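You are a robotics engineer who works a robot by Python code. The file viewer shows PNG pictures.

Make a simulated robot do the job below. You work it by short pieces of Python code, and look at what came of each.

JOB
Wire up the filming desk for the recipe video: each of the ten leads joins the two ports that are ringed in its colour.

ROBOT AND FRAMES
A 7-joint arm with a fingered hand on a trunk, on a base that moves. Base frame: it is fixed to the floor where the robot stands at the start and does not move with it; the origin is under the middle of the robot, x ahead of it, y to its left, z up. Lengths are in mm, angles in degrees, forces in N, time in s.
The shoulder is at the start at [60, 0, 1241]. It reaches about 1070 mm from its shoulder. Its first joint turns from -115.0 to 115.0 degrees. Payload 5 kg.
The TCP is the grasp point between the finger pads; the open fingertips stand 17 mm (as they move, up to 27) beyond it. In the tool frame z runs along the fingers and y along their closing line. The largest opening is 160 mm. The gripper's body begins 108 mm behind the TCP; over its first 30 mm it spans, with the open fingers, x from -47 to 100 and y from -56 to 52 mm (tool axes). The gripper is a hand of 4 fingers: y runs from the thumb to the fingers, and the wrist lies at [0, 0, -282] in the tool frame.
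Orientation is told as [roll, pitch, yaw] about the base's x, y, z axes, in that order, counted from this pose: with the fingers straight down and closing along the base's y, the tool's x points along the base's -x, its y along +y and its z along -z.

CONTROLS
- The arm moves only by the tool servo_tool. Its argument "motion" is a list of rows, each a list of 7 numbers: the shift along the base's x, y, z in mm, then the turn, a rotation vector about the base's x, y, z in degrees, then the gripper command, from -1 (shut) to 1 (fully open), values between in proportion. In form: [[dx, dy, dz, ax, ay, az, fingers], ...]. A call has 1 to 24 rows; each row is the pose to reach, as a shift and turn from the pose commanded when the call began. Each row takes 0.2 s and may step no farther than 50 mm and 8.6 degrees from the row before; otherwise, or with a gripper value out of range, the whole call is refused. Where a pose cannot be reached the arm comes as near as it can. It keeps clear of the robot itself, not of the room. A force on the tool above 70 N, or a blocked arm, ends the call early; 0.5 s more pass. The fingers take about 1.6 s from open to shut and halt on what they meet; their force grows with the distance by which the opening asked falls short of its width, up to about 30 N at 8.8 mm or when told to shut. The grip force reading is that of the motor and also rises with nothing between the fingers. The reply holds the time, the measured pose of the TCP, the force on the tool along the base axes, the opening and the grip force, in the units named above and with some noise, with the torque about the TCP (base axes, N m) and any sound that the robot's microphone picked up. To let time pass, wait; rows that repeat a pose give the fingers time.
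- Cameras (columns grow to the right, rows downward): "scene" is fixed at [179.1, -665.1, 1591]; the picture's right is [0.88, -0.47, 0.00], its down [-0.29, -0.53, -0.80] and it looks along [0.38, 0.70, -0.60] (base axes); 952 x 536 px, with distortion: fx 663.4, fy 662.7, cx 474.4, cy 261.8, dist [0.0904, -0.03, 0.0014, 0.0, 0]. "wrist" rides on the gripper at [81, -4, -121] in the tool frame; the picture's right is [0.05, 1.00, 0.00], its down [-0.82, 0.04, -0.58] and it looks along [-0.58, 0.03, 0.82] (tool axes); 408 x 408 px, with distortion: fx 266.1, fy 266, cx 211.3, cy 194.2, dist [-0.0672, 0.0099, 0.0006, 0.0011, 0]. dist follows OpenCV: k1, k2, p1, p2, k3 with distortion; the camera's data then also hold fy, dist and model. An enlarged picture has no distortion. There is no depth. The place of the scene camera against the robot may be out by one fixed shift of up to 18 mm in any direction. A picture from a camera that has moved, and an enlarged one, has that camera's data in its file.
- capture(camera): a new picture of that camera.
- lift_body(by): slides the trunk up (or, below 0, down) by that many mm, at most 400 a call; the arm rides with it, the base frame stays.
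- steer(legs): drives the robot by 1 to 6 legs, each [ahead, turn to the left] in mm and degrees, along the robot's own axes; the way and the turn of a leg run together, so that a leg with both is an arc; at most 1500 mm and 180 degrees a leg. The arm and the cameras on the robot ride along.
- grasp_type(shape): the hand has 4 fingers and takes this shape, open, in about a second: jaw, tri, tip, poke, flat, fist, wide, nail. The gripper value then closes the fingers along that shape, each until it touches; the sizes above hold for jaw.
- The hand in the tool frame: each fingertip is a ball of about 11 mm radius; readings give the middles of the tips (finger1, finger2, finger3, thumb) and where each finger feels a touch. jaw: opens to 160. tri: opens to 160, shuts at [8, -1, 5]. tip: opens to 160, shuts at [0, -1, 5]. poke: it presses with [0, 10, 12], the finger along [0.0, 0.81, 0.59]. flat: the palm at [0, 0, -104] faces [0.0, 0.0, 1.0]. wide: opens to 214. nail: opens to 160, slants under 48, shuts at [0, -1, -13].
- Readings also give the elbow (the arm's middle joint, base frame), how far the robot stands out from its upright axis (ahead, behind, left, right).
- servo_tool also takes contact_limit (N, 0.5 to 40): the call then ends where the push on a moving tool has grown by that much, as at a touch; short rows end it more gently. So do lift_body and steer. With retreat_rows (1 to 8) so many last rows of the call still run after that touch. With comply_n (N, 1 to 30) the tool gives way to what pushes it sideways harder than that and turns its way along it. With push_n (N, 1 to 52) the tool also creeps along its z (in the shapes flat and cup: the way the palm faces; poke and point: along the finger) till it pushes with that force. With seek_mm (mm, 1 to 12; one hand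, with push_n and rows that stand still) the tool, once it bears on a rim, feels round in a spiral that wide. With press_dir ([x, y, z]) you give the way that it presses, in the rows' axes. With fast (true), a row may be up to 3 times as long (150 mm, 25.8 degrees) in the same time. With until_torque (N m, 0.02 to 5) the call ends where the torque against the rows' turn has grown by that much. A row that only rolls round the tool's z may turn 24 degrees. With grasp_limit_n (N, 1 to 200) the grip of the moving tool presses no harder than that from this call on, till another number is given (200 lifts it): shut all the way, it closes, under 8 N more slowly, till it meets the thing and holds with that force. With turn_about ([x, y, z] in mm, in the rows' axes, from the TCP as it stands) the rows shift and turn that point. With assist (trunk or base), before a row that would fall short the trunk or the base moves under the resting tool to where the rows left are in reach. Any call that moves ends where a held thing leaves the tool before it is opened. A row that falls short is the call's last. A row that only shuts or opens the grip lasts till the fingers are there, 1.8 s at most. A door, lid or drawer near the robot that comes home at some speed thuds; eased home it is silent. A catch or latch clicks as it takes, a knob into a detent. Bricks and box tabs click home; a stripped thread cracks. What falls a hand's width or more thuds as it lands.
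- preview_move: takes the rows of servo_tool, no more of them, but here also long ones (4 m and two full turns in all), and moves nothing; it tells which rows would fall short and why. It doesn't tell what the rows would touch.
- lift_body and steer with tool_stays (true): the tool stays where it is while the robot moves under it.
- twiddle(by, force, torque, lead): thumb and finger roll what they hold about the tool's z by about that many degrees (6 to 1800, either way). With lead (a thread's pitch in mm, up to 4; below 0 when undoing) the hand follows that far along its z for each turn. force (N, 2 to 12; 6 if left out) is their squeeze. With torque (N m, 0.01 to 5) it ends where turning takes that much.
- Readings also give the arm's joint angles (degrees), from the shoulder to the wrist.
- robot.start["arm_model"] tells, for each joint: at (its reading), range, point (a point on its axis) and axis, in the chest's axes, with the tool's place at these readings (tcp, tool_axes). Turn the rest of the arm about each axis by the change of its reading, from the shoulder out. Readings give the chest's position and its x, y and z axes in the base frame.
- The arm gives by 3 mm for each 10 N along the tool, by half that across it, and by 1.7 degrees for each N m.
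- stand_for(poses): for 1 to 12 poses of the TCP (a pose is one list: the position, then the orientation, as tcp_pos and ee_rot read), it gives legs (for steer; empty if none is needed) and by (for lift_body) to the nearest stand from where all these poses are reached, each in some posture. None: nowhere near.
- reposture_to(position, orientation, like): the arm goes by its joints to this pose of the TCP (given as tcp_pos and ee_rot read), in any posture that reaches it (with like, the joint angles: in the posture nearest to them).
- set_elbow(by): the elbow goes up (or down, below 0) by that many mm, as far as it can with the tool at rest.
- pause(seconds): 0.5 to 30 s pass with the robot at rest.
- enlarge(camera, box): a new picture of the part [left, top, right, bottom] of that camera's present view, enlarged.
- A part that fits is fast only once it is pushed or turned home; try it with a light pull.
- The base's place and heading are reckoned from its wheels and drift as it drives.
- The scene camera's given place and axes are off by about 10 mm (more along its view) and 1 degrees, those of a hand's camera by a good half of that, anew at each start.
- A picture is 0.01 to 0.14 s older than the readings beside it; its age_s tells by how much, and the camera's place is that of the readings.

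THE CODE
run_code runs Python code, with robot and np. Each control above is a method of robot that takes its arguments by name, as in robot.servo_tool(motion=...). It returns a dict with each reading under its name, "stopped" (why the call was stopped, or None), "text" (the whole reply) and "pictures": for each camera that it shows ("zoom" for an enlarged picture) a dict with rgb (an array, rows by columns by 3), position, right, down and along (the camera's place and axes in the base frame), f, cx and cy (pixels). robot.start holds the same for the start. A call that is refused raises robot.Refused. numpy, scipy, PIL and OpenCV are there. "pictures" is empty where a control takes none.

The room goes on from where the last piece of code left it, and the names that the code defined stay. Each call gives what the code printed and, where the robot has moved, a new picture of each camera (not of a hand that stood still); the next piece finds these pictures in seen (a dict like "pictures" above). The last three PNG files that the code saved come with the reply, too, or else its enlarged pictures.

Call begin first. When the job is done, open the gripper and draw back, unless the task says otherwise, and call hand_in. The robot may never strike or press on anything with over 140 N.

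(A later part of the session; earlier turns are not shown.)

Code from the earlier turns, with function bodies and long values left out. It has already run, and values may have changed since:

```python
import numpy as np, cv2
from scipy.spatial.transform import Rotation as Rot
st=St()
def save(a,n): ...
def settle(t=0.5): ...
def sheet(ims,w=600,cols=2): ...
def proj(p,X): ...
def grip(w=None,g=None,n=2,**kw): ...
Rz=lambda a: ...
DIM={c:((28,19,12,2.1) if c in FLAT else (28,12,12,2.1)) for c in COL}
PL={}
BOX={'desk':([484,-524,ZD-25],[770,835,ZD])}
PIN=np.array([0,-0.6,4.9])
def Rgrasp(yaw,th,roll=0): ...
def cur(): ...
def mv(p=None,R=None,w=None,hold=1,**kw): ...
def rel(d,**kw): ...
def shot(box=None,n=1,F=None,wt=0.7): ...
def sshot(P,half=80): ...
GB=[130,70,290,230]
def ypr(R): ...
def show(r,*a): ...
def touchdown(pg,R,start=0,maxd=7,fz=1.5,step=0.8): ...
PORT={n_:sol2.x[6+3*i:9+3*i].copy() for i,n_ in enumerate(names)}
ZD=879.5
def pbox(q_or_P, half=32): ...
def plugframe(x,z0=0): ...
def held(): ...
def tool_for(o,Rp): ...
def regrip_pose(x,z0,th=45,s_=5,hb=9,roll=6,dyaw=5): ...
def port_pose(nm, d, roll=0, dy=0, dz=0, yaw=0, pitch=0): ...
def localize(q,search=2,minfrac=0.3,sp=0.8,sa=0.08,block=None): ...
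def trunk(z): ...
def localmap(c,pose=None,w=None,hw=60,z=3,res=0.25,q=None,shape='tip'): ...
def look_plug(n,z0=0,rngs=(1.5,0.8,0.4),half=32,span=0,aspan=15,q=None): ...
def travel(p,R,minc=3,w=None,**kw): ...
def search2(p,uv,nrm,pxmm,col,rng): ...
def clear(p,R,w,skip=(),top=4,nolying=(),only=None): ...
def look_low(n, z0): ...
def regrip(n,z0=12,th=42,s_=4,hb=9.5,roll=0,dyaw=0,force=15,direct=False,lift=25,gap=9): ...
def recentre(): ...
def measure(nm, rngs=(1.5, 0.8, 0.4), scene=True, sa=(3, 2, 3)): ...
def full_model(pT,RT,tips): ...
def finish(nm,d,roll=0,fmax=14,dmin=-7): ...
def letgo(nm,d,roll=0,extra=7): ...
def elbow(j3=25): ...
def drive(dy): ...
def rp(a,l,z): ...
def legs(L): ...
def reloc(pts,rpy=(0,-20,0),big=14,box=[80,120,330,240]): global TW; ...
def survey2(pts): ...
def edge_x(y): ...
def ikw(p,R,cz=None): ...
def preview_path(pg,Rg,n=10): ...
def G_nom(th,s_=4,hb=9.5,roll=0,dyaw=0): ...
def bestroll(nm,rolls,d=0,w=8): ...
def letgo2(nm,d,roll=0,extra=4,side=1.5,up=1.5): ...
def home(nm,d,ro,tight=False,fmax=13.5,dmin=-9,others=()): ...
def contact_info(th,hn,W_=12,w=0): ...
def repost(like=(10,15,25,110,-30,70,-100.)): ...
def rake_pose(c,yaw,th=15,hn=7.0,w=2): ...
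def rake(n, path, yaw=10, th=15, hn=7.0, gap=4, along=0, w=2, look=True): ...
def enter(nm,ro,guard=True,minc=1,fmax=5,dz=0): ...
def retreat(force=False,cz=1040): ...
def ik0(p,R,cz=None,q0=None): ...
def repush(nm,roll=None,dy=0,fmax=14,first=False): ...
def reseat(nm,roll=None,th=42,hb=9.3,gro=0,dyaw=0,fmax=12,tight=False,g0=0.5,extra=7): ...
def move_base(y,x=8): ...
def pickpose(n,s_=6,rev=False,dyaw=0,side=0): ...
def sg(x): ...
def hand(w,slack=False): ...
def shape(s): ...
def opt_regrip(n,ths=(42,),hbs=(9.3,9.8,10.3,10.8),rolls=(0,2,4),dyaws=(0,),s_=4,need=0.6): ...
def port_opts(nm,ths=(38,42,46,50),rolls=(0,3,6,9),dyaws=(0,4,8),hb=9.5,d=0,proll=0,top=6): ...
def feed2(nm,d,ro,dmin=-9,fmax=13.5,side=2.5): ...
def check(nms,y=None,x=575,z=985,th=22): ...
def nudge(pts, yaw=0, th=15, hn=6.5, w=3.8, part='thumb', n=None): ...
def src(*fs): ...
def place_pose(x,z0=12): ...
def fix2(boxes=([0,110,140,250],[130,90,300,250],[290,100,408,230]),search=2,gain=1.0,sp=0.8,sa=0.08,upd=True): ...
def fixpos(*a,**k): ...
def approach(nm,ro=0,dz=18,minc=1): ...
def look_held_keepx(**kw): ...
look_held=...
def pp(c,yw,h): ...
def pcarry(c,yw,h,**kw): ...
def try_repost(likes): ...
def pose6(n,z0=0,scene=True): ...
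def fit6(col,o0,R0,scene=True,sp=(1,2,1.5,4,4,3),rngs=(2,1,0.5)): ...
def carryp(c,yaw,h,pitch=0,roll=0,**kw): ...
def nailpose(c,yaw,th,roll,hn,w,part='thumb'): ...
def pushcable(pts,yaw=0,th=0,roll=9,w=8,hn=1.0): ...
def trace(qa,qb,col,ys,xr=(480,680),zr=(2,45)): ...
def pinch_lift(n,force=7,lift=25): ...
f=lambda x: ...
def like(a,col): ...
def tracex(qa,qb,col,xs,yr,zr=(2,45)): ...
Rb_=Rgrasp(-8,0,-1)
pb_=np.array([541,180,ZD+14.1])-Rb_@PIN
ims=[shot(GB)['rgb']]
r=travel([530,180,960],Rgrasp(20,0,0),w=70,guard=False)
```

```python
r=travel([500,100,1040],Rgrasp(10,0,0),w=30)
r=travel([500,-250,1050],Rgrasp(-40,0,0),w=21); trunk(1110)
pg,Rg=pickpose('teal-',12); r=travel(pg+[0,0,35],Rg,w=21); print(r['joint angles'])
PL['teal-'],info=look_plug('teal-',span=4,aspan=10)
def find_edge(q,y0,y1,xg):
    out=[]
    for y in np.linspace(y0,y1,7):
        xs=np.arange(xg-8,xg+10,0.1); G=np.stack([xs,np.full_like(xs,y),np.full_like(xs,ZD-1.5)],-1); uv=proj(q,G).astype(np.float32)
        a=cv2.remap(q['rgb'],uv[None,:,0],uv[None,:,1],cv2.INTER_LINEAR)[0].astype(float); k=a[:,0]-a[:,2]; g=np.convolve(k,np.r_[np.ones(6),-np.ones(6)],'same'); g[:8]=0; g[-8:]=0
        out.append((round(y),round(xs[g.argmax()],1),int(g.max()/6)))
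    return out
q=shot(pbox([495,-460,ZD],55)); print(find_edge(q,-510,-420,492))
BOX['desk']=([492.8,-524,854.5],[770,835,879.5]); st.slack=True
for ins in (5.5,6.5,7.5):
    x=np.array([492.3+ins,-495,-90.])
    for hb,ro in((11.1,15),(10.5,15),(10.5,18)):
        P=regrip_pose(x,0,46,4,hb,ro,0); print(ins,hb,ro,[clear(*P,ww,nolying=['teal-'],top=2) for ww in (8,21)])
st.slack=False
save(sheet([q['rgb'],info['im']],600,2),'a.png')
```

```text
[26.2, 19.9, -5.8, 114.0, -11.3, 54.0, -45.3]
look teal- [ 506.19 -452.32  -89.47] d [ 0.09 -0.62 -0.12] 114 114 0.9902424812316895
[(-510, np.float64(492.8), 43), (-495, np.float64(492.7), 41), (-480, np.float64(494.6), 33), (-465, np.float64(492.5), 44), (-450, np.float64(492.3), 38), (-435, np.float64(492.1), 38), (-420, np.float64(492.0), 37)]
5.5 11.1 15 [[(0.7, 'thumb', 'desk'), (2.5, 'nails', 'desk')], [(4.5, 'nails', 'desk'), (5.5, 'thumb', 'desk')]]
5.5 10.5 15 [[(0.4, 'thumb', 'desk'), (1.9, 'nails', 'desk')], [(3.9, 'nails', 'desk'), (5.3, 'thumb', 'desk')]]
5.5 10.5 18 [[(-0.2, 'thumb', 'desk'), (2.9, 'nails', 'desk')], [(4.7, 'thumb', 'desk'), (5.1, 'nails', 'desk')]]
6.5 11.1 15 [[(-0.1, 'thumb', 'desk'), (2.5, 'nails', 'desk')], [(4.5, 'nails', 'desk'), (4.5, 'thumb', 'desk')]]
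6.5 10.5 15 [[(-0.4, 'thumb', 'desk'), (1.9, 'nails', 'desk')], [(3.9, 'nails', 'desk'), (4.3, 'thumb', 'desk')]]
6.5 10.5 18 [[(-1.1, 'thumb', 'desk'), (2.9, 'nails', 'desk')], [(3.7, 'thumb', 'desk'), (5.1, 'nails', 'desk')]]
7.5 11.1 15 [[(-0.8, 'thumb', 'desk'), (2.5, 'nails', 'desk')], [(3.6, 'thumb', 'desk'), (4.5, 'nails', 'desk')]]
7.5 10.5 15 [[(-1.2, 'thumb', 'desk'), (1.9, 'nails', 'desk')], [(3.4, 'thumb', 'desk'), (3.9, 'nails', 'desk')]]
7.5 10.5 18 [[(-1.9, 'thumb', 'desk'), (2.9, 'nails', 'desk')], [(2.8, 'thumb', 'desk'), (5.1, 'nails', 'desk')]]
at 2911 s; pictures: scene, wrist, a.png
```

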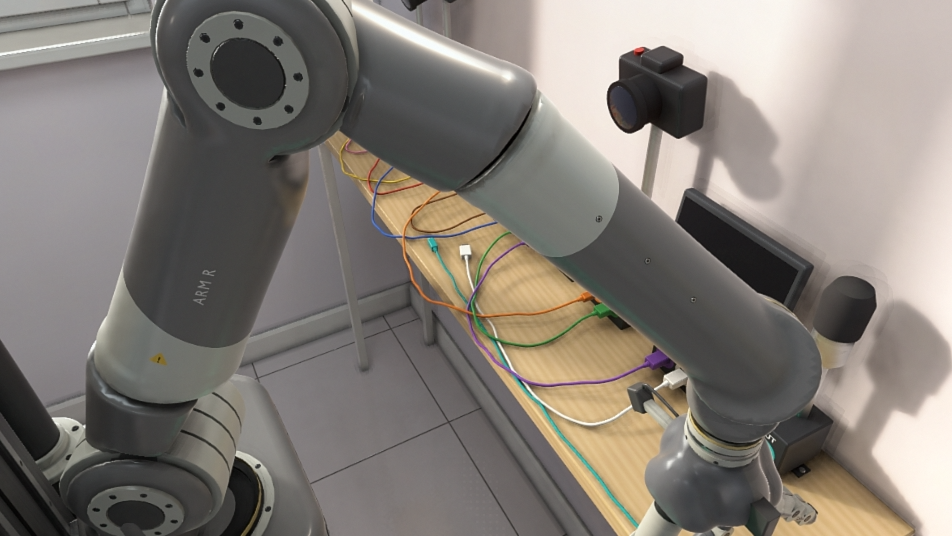

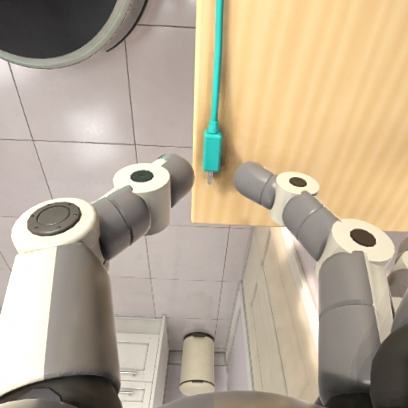

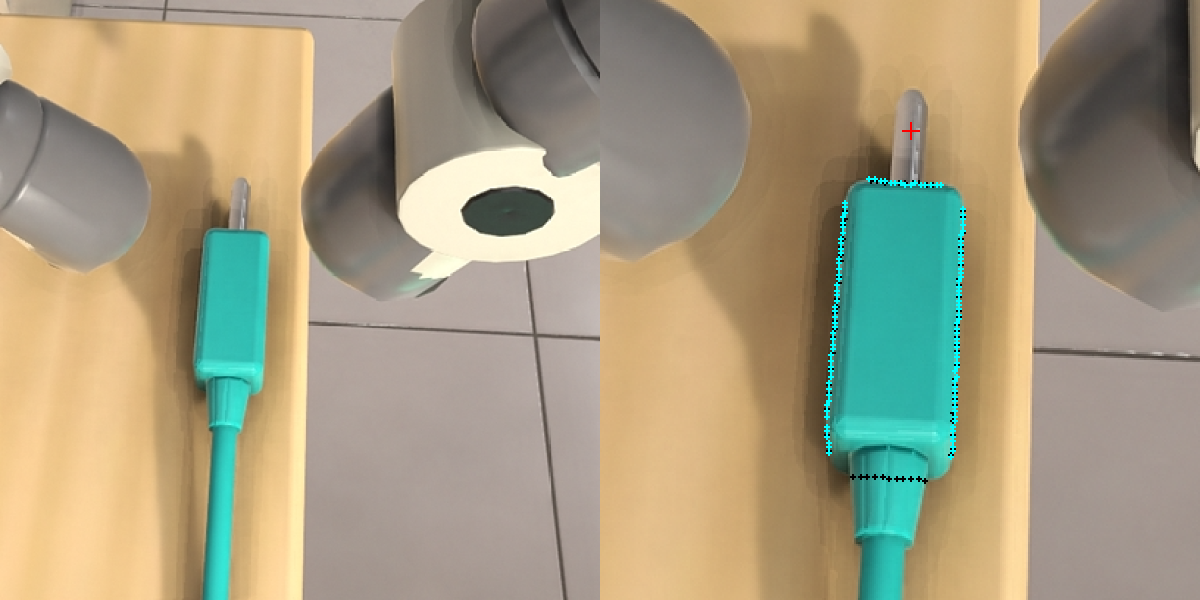

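```python
def pinch_on_desk(n,s_=12,w=None,force=4,dyaw=0,side=0):
    st.n=n; st.slack=False; col=n[:-1]; w=w or DIM[col][1]+8; pg,Rg=pickpose(n,s_,False,dyaw,side)
    r=travel(pg+[0,0,15],Rg,w=w); PL[n],info=look_plug(n,span=2,aspan=6); pg,Rg=pickpose(n,s_,False,dyaw,side)
    r=touchdown(pg,Rg,3.2,maxd=4.5,fz=0.8); r=rel([0,0,0.9],hold=2)
    r=grip(DIM[col][1]+2); r=grip(g=-1,n=2,grasp_limit_n=force); r=settle(0.6); show(r,'shut')
    p,R=cur(); o,Rp=plugframe(PL[n]); st.G=(R.T@(o-p),R.T@Rp); st.col=col; st.slack=True
    return look_held(span=6,sp=(1,3,0.5),sa=(5,1,5))['im']
def slide_to(x,step=3):
    p,R=cur(); pt,Rt=place_pose(x,0); pt[2]=p[2]; r=mv(pt,Rt,step=step,astep=2,hold=2); show(r,'slid'); return r
ims=pinch_on_desk('teal-',12,w=20)
r=slide_to([503,-475,-90]); ims.append(sshot(np.array([515,190,886.]),70)['rgb'])
r=slide_to([500,-495,-90.5]); ims+=look_held(span=3,sp=(1,2,0.5),sa=(5,1,5))['im']; ims.append(sshot(np.array([515,190,886.]),70)['rgb'])
o,Rp=held(); print(o-14*Rp[:,0],ypr(Rp))
save(sheet(ims+[shot(GB)['rgb']],500,3),'a.png')
```

```text
look teal- [ 506.79 -452.26  -89.45] d [0.59 0.06 0.02] 113 113 0.9919607043266296
down -0.5 w 20.0 gf 0.0 F [0.05, 0.16, 0.77] tips [-0.5, 20.3, 5.8] [-0.5, -22.3, 4.1] [29.6, 125.5, -14.3] touch None 
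shut w 6.3 gf 3.8 F [-0.09, 0.19, 0.37] tips [0.4, 15.0, 6.3] [-0.1, -16.0, 3.7] [29.8, 104.9, -1.3] touch [None, [-0.4, 5.5, 6.5], None, [0.0, -5.4, 6.4]] 
held d [-0.23  1.    0.06] [-0.23 -0.05  0.15] 55 65 sd [0.1 0.5 1.1 1.  0.4]
slid w 6.3 gf 3.4 F [0.01, 0.05, 0.14] tips [0.4, 15.0, 6.3] [-0.1, -16.0, 3.7] [29.8, 104.9, -1.3] touch [None, [0.5, 5.2, 7.1], None, [0.4, -5.4, 7.8]] 
slid w 6.3 gf 3.5 F [-0.15, 0.18, -0.16] tips [0.4, 15.0, 6.3] [-0.1, -16.0, 3.7] [29.8, 104.9, -1.3] touch [None, [0.5, 5.5, 7.1], None, [-0.1, -6.1, 6.5]] 
held d [-0.19 -0.01  0.05] [ 0.22 -0.02  0.  ] 58 66 sd [0.1 0.5 1.  1.  0.4]
[ 500.09 -494.92  885.83] [ -0.03  -0.04 -90.56]
at 2924 s; pictures: scene, wrist, a.png
```

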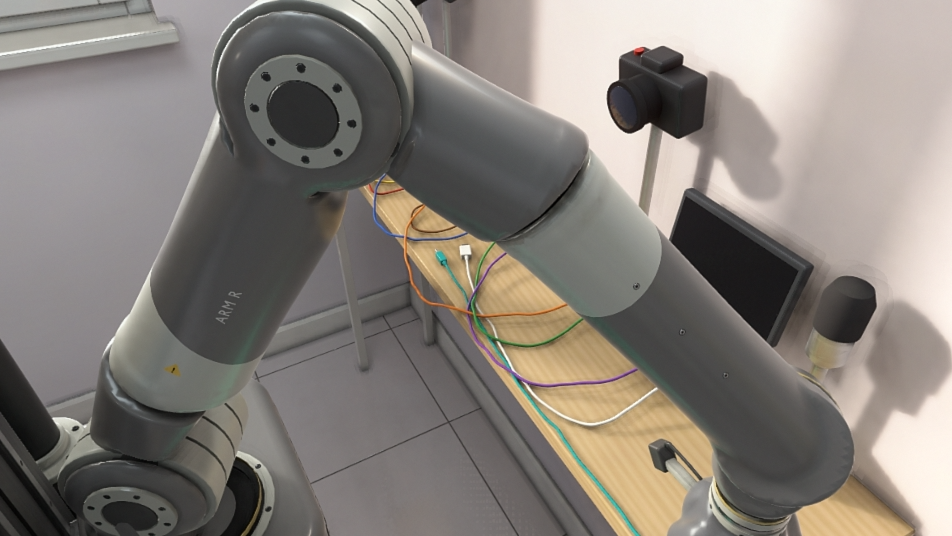

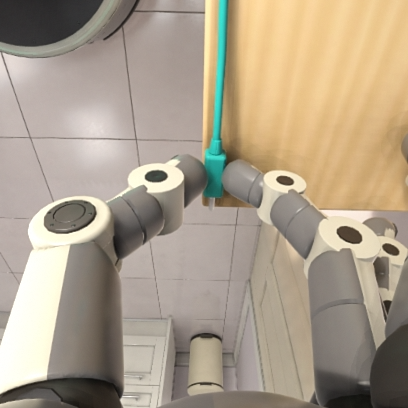

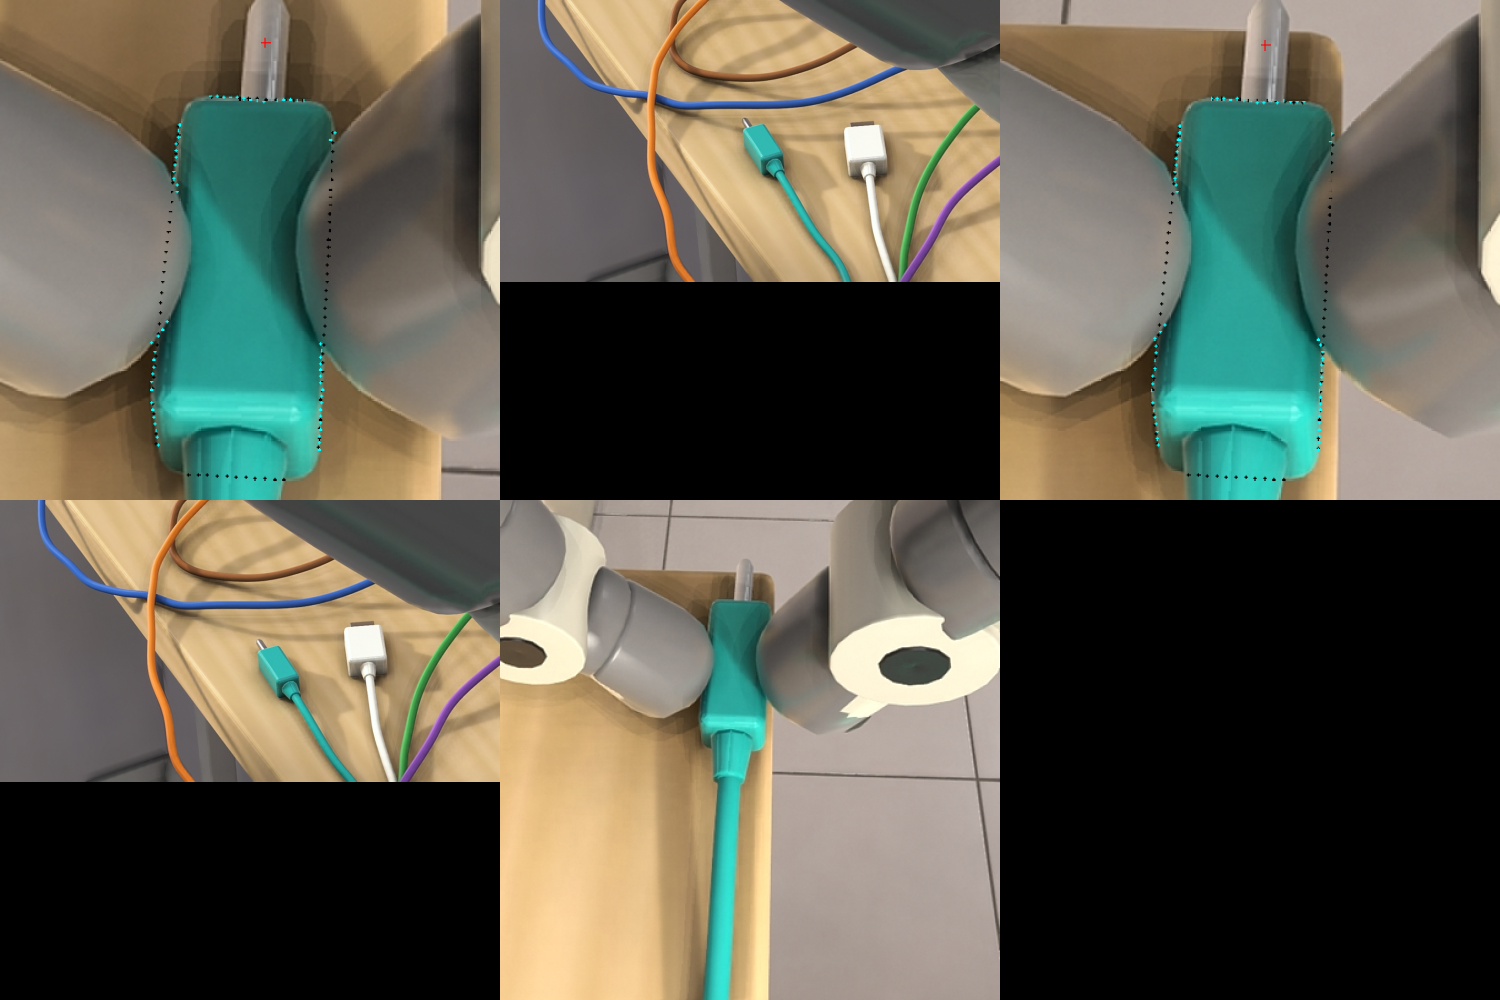

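```python
q=shot(pbox([495,-470,ZD],35)); E=find_edge(q,-478,-450,492); print(E); ex=np.median([e[1] for e in E])+0.25
o,Rp=held(); c=o-14*Rp[:,0]; print('inset',c[0]-ex)
r=slide_to([ex+6.0,-495,-90.5],step=1.5); r=rel([0,0,-0.3],hold=2)
r=grip(12); r=grip(20); st.w=20; r=settle(0.6); st.slack=False; PL['teal-']=np.array([ex+6,-495,-90.5])
r=rel([0,0,20],step=5)
PL['teal-'],info=look_plug('teal-',span=3,aspan=8); q=shot(pbox([495,-480,ZD],40)); print(find_edge(q,-470,-445,492))
save(sheet([q['rgb'],info['im']],600,2),'a.png')
```

```text
[(-478, np.float64(492.6), 57), (-473, np.float64(492.5), 55), (-469, np.float64(492.5), 49), (-464, np.float64(492.5), 49), (-459, np.float64(492.4), 49), (-455, np.float64(492.4), 51), (-450, np.float64(492.3), 52)]
inset 7.339764166123928
slid w 6.3 gf 3.8 F [-0.16, 0.06, 0.0] tips [0.4, 15.0, 6.3] [-0.1, -16.0, 3.7] [29.8, 104.9, -1.3] touch [None, [-0.2, 4.9, 6.4], None, [-0.8, -6.5, 7.5]] 
look teal- [ 498.66 -495.29  -90.89] d [-0.09 -0.29 -0.39] 112 112 0.9803372025489807
[(-470, np.float64(501.1), 79), (-466, np.float64(501.1), 71), (-462, np.float64(501.1), 63), (-458, np.float64(501.1), 58), (-453, np.float64(492.7), 52), (-449, np.float64(492.7), 49), (-445, np.float64(492.6), 49)]
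at 2930 s; pictures: scene, wrist, a.png
```

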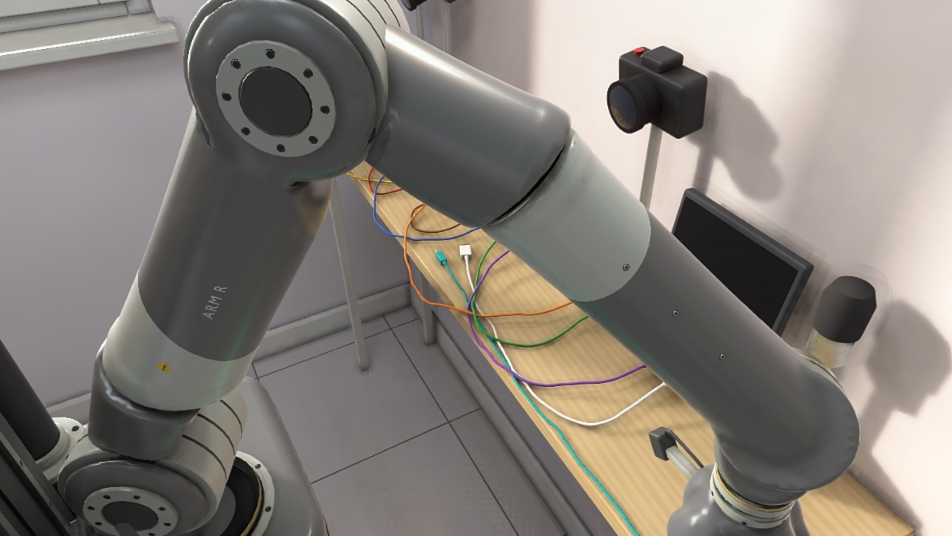

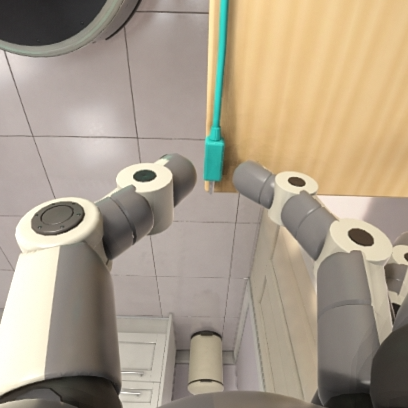

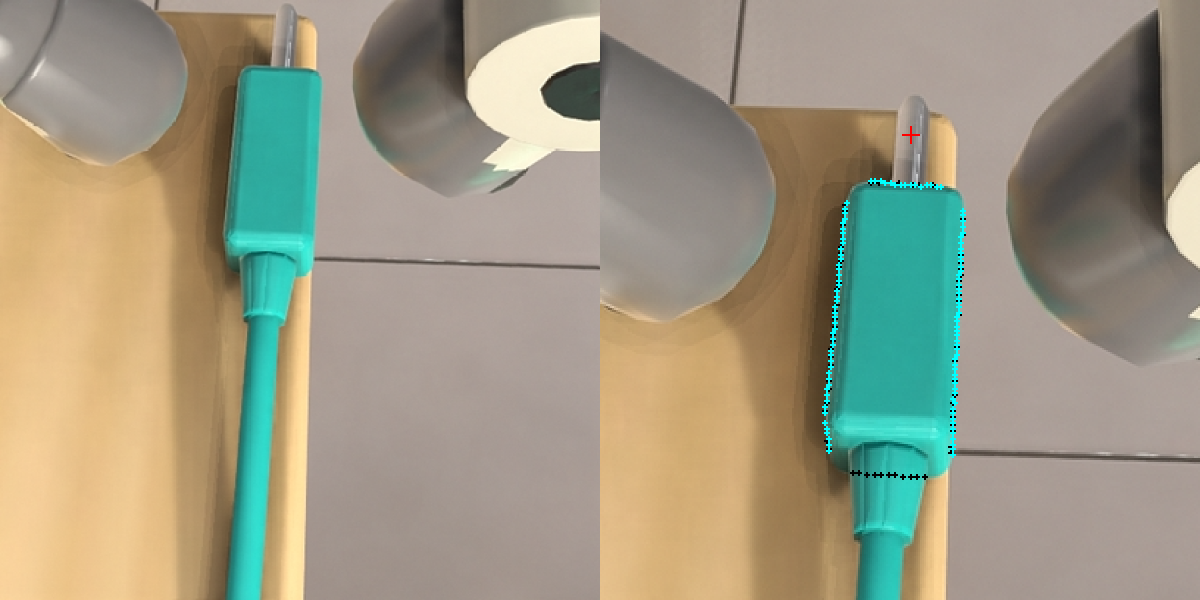

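```python
BOX['desk']=([493.2,-524,854.5],[770,835,879.5])
Pe=regrip_pose(PL['teal-'],0,46,4,11.1,15,0); q=st.last['joint angles']; G0=st.G; st.G=G_nom(46,4,11.1,15,0); st.col='teal'
def pose_c(c,yaw,h,pitch=0,roll=0):
    Rp=Rz(yaw)@Rot.from_euler('yx',[pitch,roll],degrees=True).as_matrix(); return tool_for(np.array([c[0],c[1],ZD+h])+Rp@[14,0,0],Rp)
for cz in (900,950,1000,1050):
    q1=ik0(*Pe,cz,[20,10,0,120,-70,30,20]); print(cz,q1); qq=q1[0]
    for c,yw_,h,pt in (([520,-480],-70,60,10),([560,-440],-40,65,15),([595,-400],-15,65,10),([612,-385],0,64,0),([670,-385],0,30,0)):
        qq,e=ik0(*pose_c(c,yw_,h,pt),cz,qq); print('   ',c,qq,e)
st.G=G0
save(shot(GB)['rgb'],'a.png')
```

```text
900 ([11, -1, 0, 129, -78, 58, 26], np.float64(0.0))
    [520, -480] [21, -11, 0, 124, -44, 43, -19] 0.0
    [560, -440] [29, -10, 0, 120, -3, 41, -82] 0.0
    [595, -400] [32, -6, 0, 119, 22, 45, -129] 0.0
    [612, -385] [38, -3, 0, 121, 44, 50, -168] 0.0
    [670, -385] [37, 5, 3, 116, 50, 43, -168] 0.02
950 ([11, 2, 0, 132, -84, 54, 37], np.float64(0.0))
    [520, -480] [21, -8, 0, 129, -49, 36, -8] 0.0
    [560, -440] [29, -7, 0, 125, 0, 32, -82] 0.0
    [595, -400] [32, -4, 0, 124, 30, 37, -135] 0.0
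    [612, -385] [-54, -14, -85, 126, 36, 31, -158] 0.07
    [670, -385] [-96, -14, -124, 120, 48, 28, -166] 0.04
1000 ([11, 9, 0, 134, -91, 51, 49], np.float64(0.0))
    [520, -480] [21, -4, 0, 134, -59, 29, 5] 0.0
    [560, -440] [29, -3, 0, 130, 6, 23, -84] 0.0
    [595, -400] [33, 0, 0, 128, 42, 31, -145] 0.0
    [612, -385] [108, 18, 78, 128, 47, 24, -168] 0.58
    [670, -385] [94, 34, 72, 123, 7, 10, -127] 0.0
1050 ([11, 16, 0, 136, -99, 50, 61], np.float64(0.0))
    [520, -480] [21, 0, 0, 137, -76, 24, 26] 0.0
    [560, -440] [29, 0, 0, 133, -155, -14, 96] 0.0
    [595, -400] [33, 4, 0, 131, -107, -26, 32] 0.0
    [612, -385] [38, 10, 0, 131, -83, -41, 0] 0.0
    [670, -385] [33, 19, 0, 124, -76, -38, -5] 0.0
at 2930 s; pictures: a.png
```

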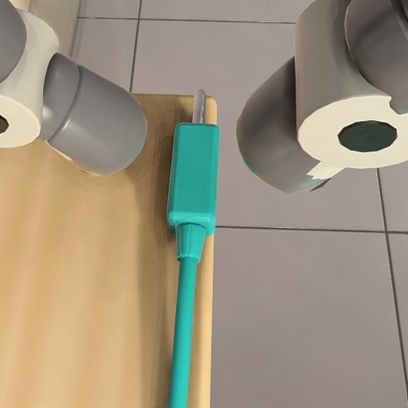

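```python
st.slack=True
for th_ in (42,44,46): print(th_,[clear(*regrip_pose(PL['teal-'],0,th_,4,11.1,15,0),ww,nolying=['teal-'],top=2) for ww in (8,14,21)])
st.slack=False
r=rel([0,10,35],step=8); trunk(890); print(st.last['chest position'],st.last['joint angles'])
Pe=regrip_pose(PL['teal-'],0,44,4,11.1,15,0); print(preview_path(Pe[0]+[0,0,50],Pe[1])[:200])
r=travel(Pe[0]+[0,0,50],Pe[1],w=21); print(r['joint angles']); print(preview_path(*Pe)[:200])
save(shot(GB)['rgb'],'a.png')
```

```text
42 [[(0.3, 'thumb', 'desk'), (2.2, 'nails', 'desk')], [(2.2, 'thumb', 'desk'), (3.1, 'nails', 'desk')], [(4.1, 'nails', 'desk'), (4.9, 'thumb', 'desk')]]
44 [[(0.2, 'thumb', 'desk'), (2.4, 'nails', 'desk')], [(2.2, 'thumb', 'desk'), (3.3, 'nails', 'desk')], [(4.3, 'nails', 'desk'), (4.9, 'thumb', 'desk')]]
46 [[(0.2, 'thumb', 'desk'), (2.5, 'nails', 'desk')], [(2.2, 'thumb', 'desk'), (3.4, 'nails', 'desk')], [(4.5, 'nails', 'desk'), (4.9, 'thumb', 'desk')]]
[12.7, -229.5, 892.4] [27.1, 8.3, -9.4, 92.5, -27.0, 94.9, -61.1]
every row is in reach
[17.3, -6.5, 4.4, 123.6, -70.9, 62.6, 11.4]
every row is in reach
at 2938 s; pictures: scene, wrist, a.png
```

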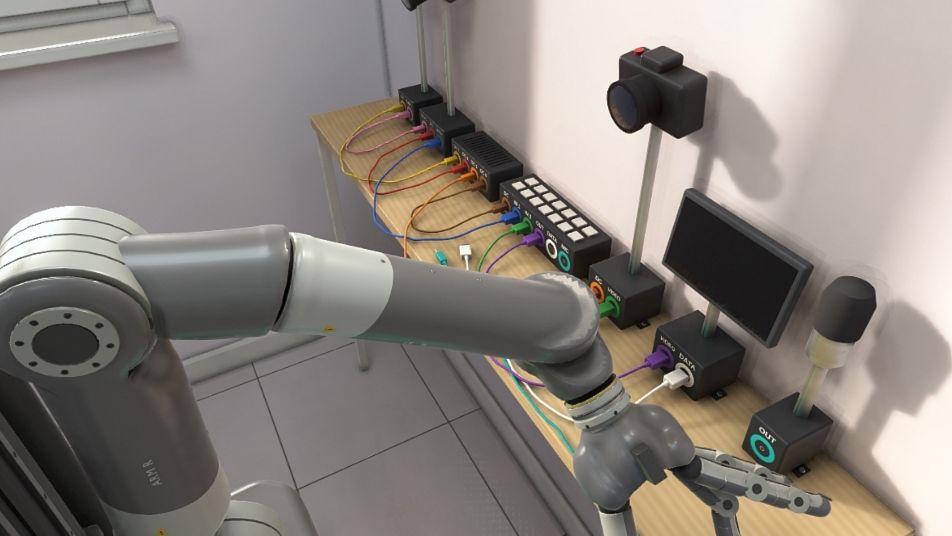

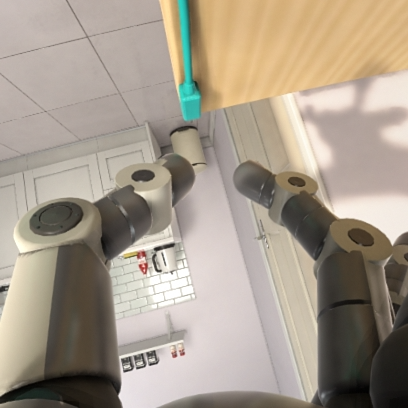

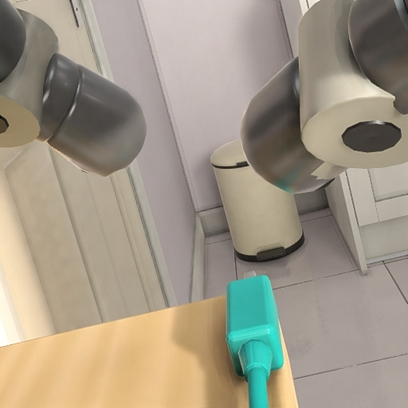

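```python
ims=regrip('teal-',0,th=44,s_=4,hb=11.0,roll=15,dyaw=0,force=14,gap=8)
save(sheet(ims+[shot(GB)['rgb']],450,3),'a.png'); print(st.G,G_nom(44,4,11,15,0),ypr(held()[1]))
```

```text
[(11.1, 'idleRs', 'desk'), (24.0, 'cam', 'desk'), (32.1, 'idleR', 'desk')]
look teal- [ 498.37 -496.    -90.9 ] d [-0.29 -0.71 -0.  ] 90 93 0.9747706651687622
low teal- [-0.05 -0.19 -0.29 -0.14 -0.09 -0.03] 60 75
at plug [0.1, -0.09, -0.26] None [17.5, -3.3, 4.2, 128.2, -74.3, 57.0, 21.4]
low teal- [-0.05  0.36  0.27 -0.17 -0.03 -0.01] 63 72
shut w 8.2 gf 6.0 F [0.41, -0.06, 0.79] tips [-0.6, 13.5, 6.4] [0.0, -16.9, 3.3] [30.3, 95.1, 4.2] touch [None, [0.6, 7.3, 6.9], None, [1.5, -7.4, 4.7]] 
held d [ 0.06 -0.08  0.34] [ 2.99 -0.06 -0.55] 24 26 sd [0.3 0.3 2.3 0.7 3. ]
(array([-14.84,  -1.09,  24.72]), array([[-0.73,  0.16, -0.67],
       [-0.01,  0.97,  0.25],
       [ 0.69,  0.19, -0.7 ]])) (array([-13.95,  -2.09,  25.01]), array([[-0.72,  0.21, -0.66],
       [ 0.  ,  0.95,  0.3 ],
       [ 0.69,  0.21, -0.69]])) [  3.04  -0.33 -91.74]
at 2946 s; pictures: scene, wrist, a.png
```

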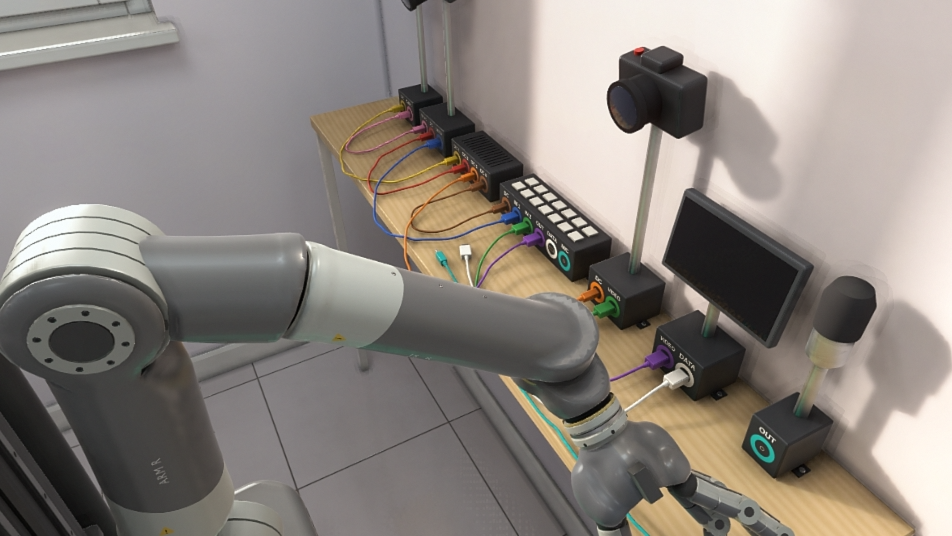

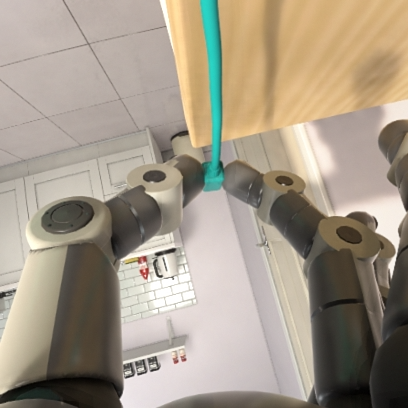

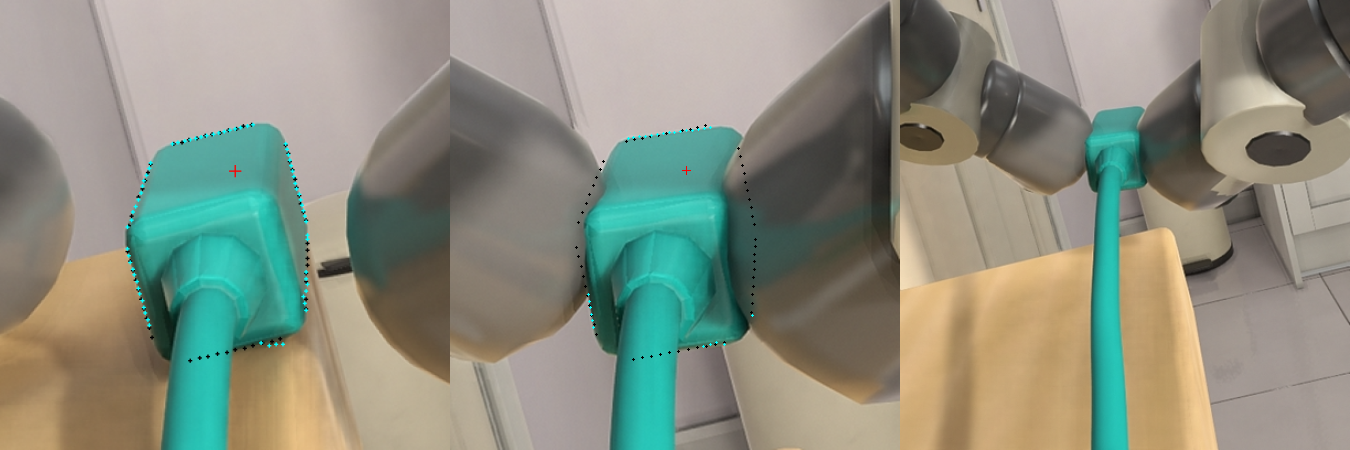

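```python
r=grip(g=-1,n=3,grasp_limit_n=14); r=settle(0.6); show(r)
recentre(); info=look_held(rngs=(2,1,0.5),sa=(8,3,4)); ims=info['im']; info=look_held(rngs=(1.5,0.8,0.4),sa=(4,3,4)); ims+=info['im']
o,Rp=held(); rl=Rot.from_matrix(Rp).as_euler('ZYX',degrees=True); print(rl); st.rl=rl[2]
BOX['desk']=([484,-524,854.5],[770,835,879.5])
r=carryp([525,-488],-72,60,pitch=10,roll=st.rl,step=10)
r=carryp([572,-465],-42,80,pitch=15,roll=st.rl,step=12)
r=carryp([608,-420],-16,85,pitch=12,roll=st.rl-2,step=12)
show(r); save(sheet(ims+[shot(GB)['rgb']],450,3),'a.png')
```

```text
w 8.2 gf 6.3 F [0.13, 0.21, -0.2] tips [-0.6, 13.5, 6.4] [0.0, -16.9, 3.3] [30.3, 95.1, 4.2] touch [None, [-0.3, 5.7, 4.8], None, [1.0, -7.6, 6.0]] 
recentre -0.8
held d [0.08 0.62 0.07] [ 3.75  0.43 -0.34] 27 28 sd [0.2 0.3 1.9 0.6 1. ]
held d [-0.01 -0.02  0.02] [ 0.02  0.02 -0.02] 27 29 sd [0.2 0.3 1.8 0.6 0.8]
[-92.07   0.14   6.81]
[525, -488] -72 60 [14.6, -11.2, -8.4, 122.4, -42.3, 45.1, -24.7] 7.3
[572, -465] -42 80 [2.2, -7.7, -28.6, 113.3, -7.2, 48.1, -85.7] 7.3
[608, -420] -16 85 [-2.8, -3.2, -35.4, 109.2, 10.2, 54.8, -125.8] 7.5
w 7.5 gf 6.1 F [1.4, 0.1, 0.5] tips [-0.6, 13.5, 6.4] [0.3, -15.7, 4.3] [29.3, 95.1, 4.2] touch [None, [-0.8, 5.7, 5.4], None, [0.1, -6.7, 5.7]]
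at 2952 s; pictures: scene, wrist, a.png
```

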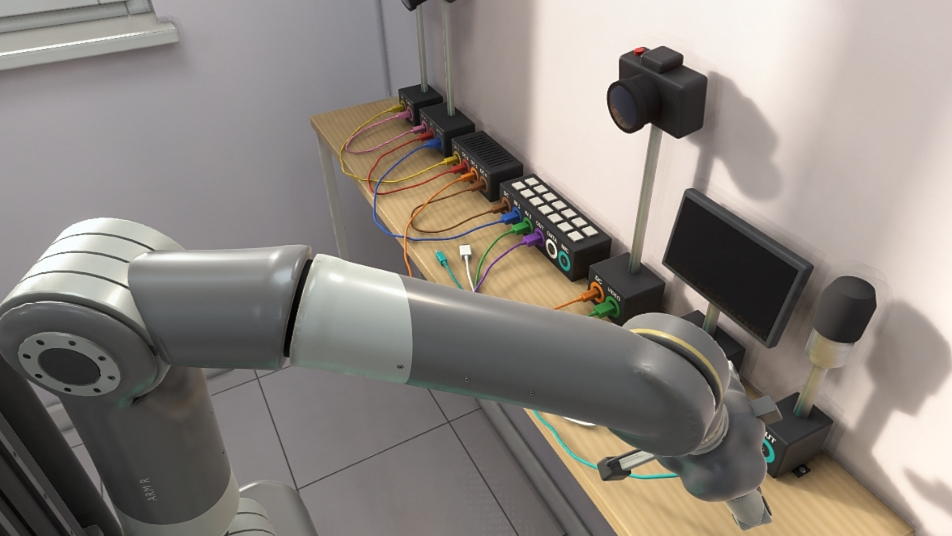

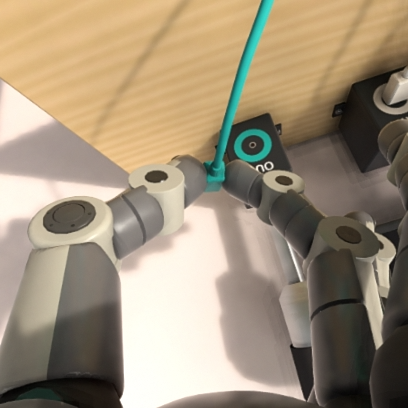

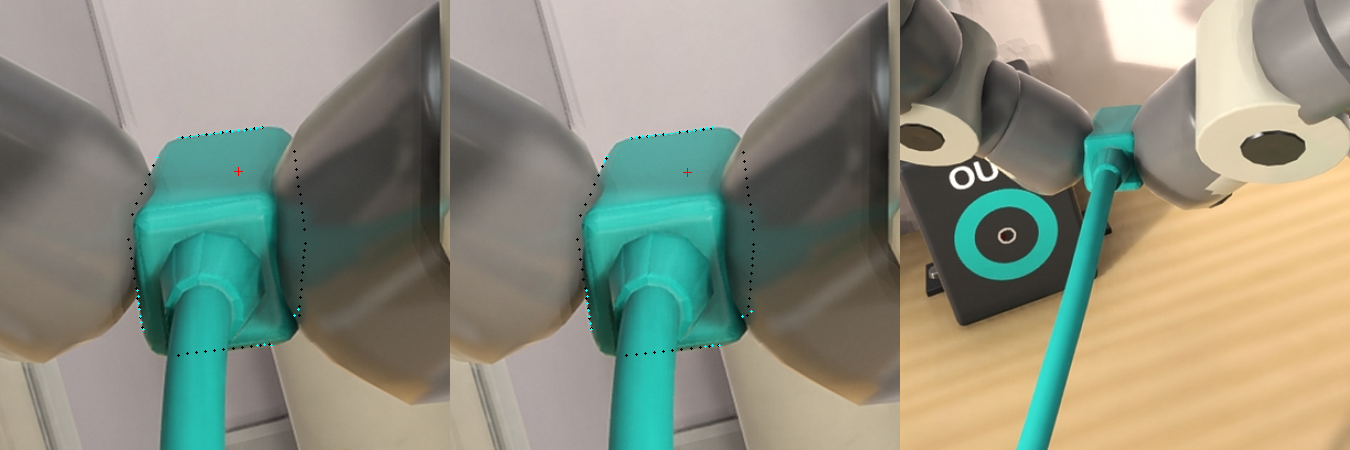

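```python
nm='X_teal'
ro=bestroll(nm,(0,2,4,6,8),d=3,w=8); ro=4
for d in (26,16,3):
    P=tool_for(*port_pose(nm,d,ro)); print(d,preview_path(*P)[:150],ik0(*P,None,st.last['joint angles']))
r=carryp([622,-388],-3,58,pitch=2,roll=ro,step=10)
recentre(); ims=measure(nm,rngs=(2,1.2,0.8,0.4),sa=(4,3,4)); ims+=measure(nm)
save(sheet(ims,400,4),'a.png'); print(st.G,st.last['joint angles'])
```

```text
0 [(4.9, 'idleFs', 'M'), (12.5, 'nails', 'X')]
2 [(6.1, 'idleFs', 'M'), (12.5, 'nails', 'X')]
4 [(8.6, 'idleFs', 'M'), (12.6, 'nails', 'X')]
6 [(11.7, 'idleFs', 'M'), (12.6, 'nails', 'X')]
8 [(12.6, 'nails', 'X'), (12.9, 'nails', 'desk')]
26 every row is in reach ([9, 2, -25, 118, 44, 47, -168], np.float64(0.08))
16 every row is in reach ([6, 3, -28, 116, 45, 47, -168], np.float64(0.04))
3 every row is in reach ([3, 5, -31, 114, 46, 48, -168], np.float64(0.01))
[622, -388] -3 58 [-4.7, -3.4, -38.6, 117.9, 32.8, 46.5, -154.4] 7.4
recentre -0.5
fix2 [-1.36 -0.02 -0.61] [ 0.03  0.07 -0.06] [('M_white', 0.69)]
scene [-0.06  0.35 -0.23] 1
measure [-0.21  0.83 -0.35  2.05 -1.88 -1.54] [(31, 31), (0, 0)] 28 sd [0.9 0.3 0.3 1.8 0.6 0.8]
fix2 [ 0.2   0.17 -0.28] [ 0.1   0.04 -0.06] [('X_teal', 0.3), ('M_white', 0.74)]
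scene [-0.06  0.35 -0.21] 1
measure [ 0.01  0.02 -0.04  0.04 -0.08 -0.1 ] [(29, 30), (0, 0)] 27 sd [0.9 0.3 0.4 1.7 0.6 0.8]
(array([-15.13,  -1.52,  24.34]), array([[-0.75,  0.07, -0.66],
       [-0.04,  0.99,  0.15],
       [ 0.66,  0.14, -0.74]])) [-4.7, -3.4, -38.6, 117.9, 32.8, 46.5, -154.4]
at 2954 s; pictures: scene, wrist, a.png
```

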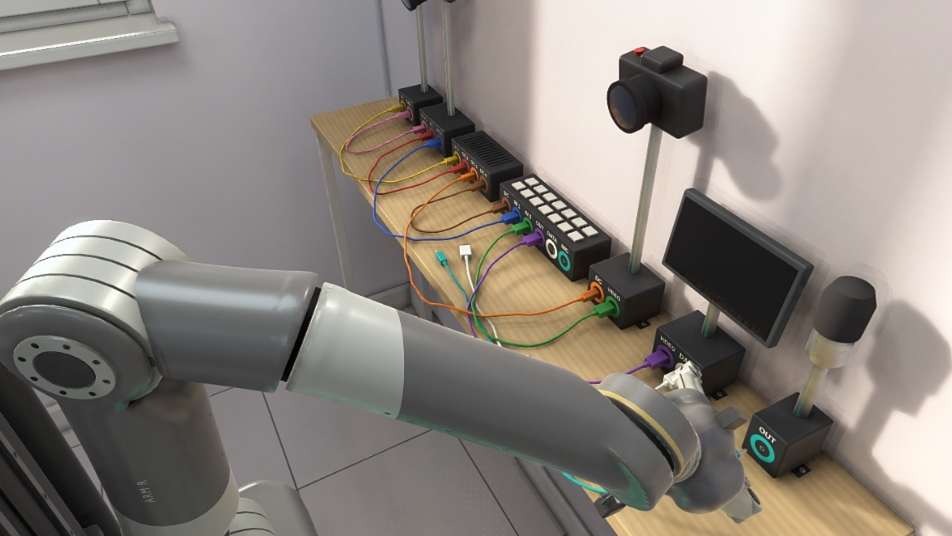

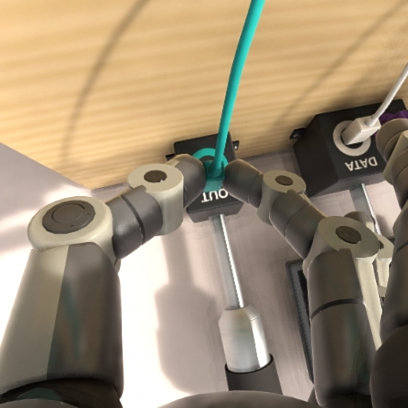

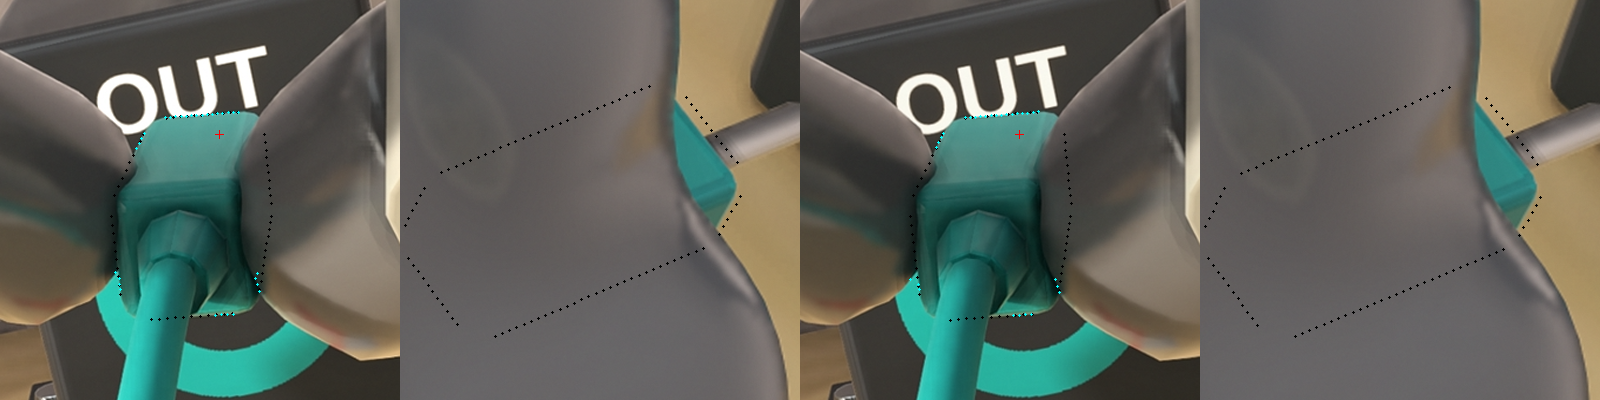

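```python
ro=3
ims=approach(nm,ro)
z=localize(sshot(PORT[nm]+[-8,0,0],22),search=2,minfrac=0.3,sp=0.8)[0]; im=z['rgb'].copy(); o,Rp=held()
for P,cc in ((o+14*Rp[:,0],(255,0,0)),(o,(255,255,0)),(PORT[nm],(0,0,255))):
    uv=proj(z,P); cv2.drawMarker(im,(int(uv[0]),int(uv[1])),cc,cv2.MARKER_CROSS,12,1)
save(sheet(ims+[im,shot(GB)['rgb']],[700,700][0],2),'a.png'); print(o-PORT[nm],ypr(Rp))
```

```text
fix2 [-0.53 -0.03  0.28] [-0.12 -0.3  -0.14] [('M_white', 0.75)]
fix2 [ 0.22  0.24 -0.37] [ 0.17  0.14 -0.19] [('X_teal', 0.38), ('M_white', 0.73)]
fix2 [-0.15  0.16 -0.56] [0.16 0.14 0.36] [('X_teal', 0.38), ('M_white', 0.75)]
scene [-0.16  0.1   0.12] 1
measure [ 0.04  0.03 -0.01  0.3   0.16 -0.11] [(29, 30), (0, 0)] 28 sd [0.9 0.3 0.4 1.7 0.6 0.8]
fix2 [ 0.36 -0.37 -0.23] [-0.15  0.01  0.21] [('X_teal', 0.35), ('M_white', 0.7)]
[-4.2, 4.5, -38.8, 115.0, 40.8, 48.1, -167.6] [0.18, 0.41, -0.28]
[-16.11  -0.49  -0.24] [2.88 0.03 0.72]
at 2958 s; pictures: scene, wrist, a.png
```

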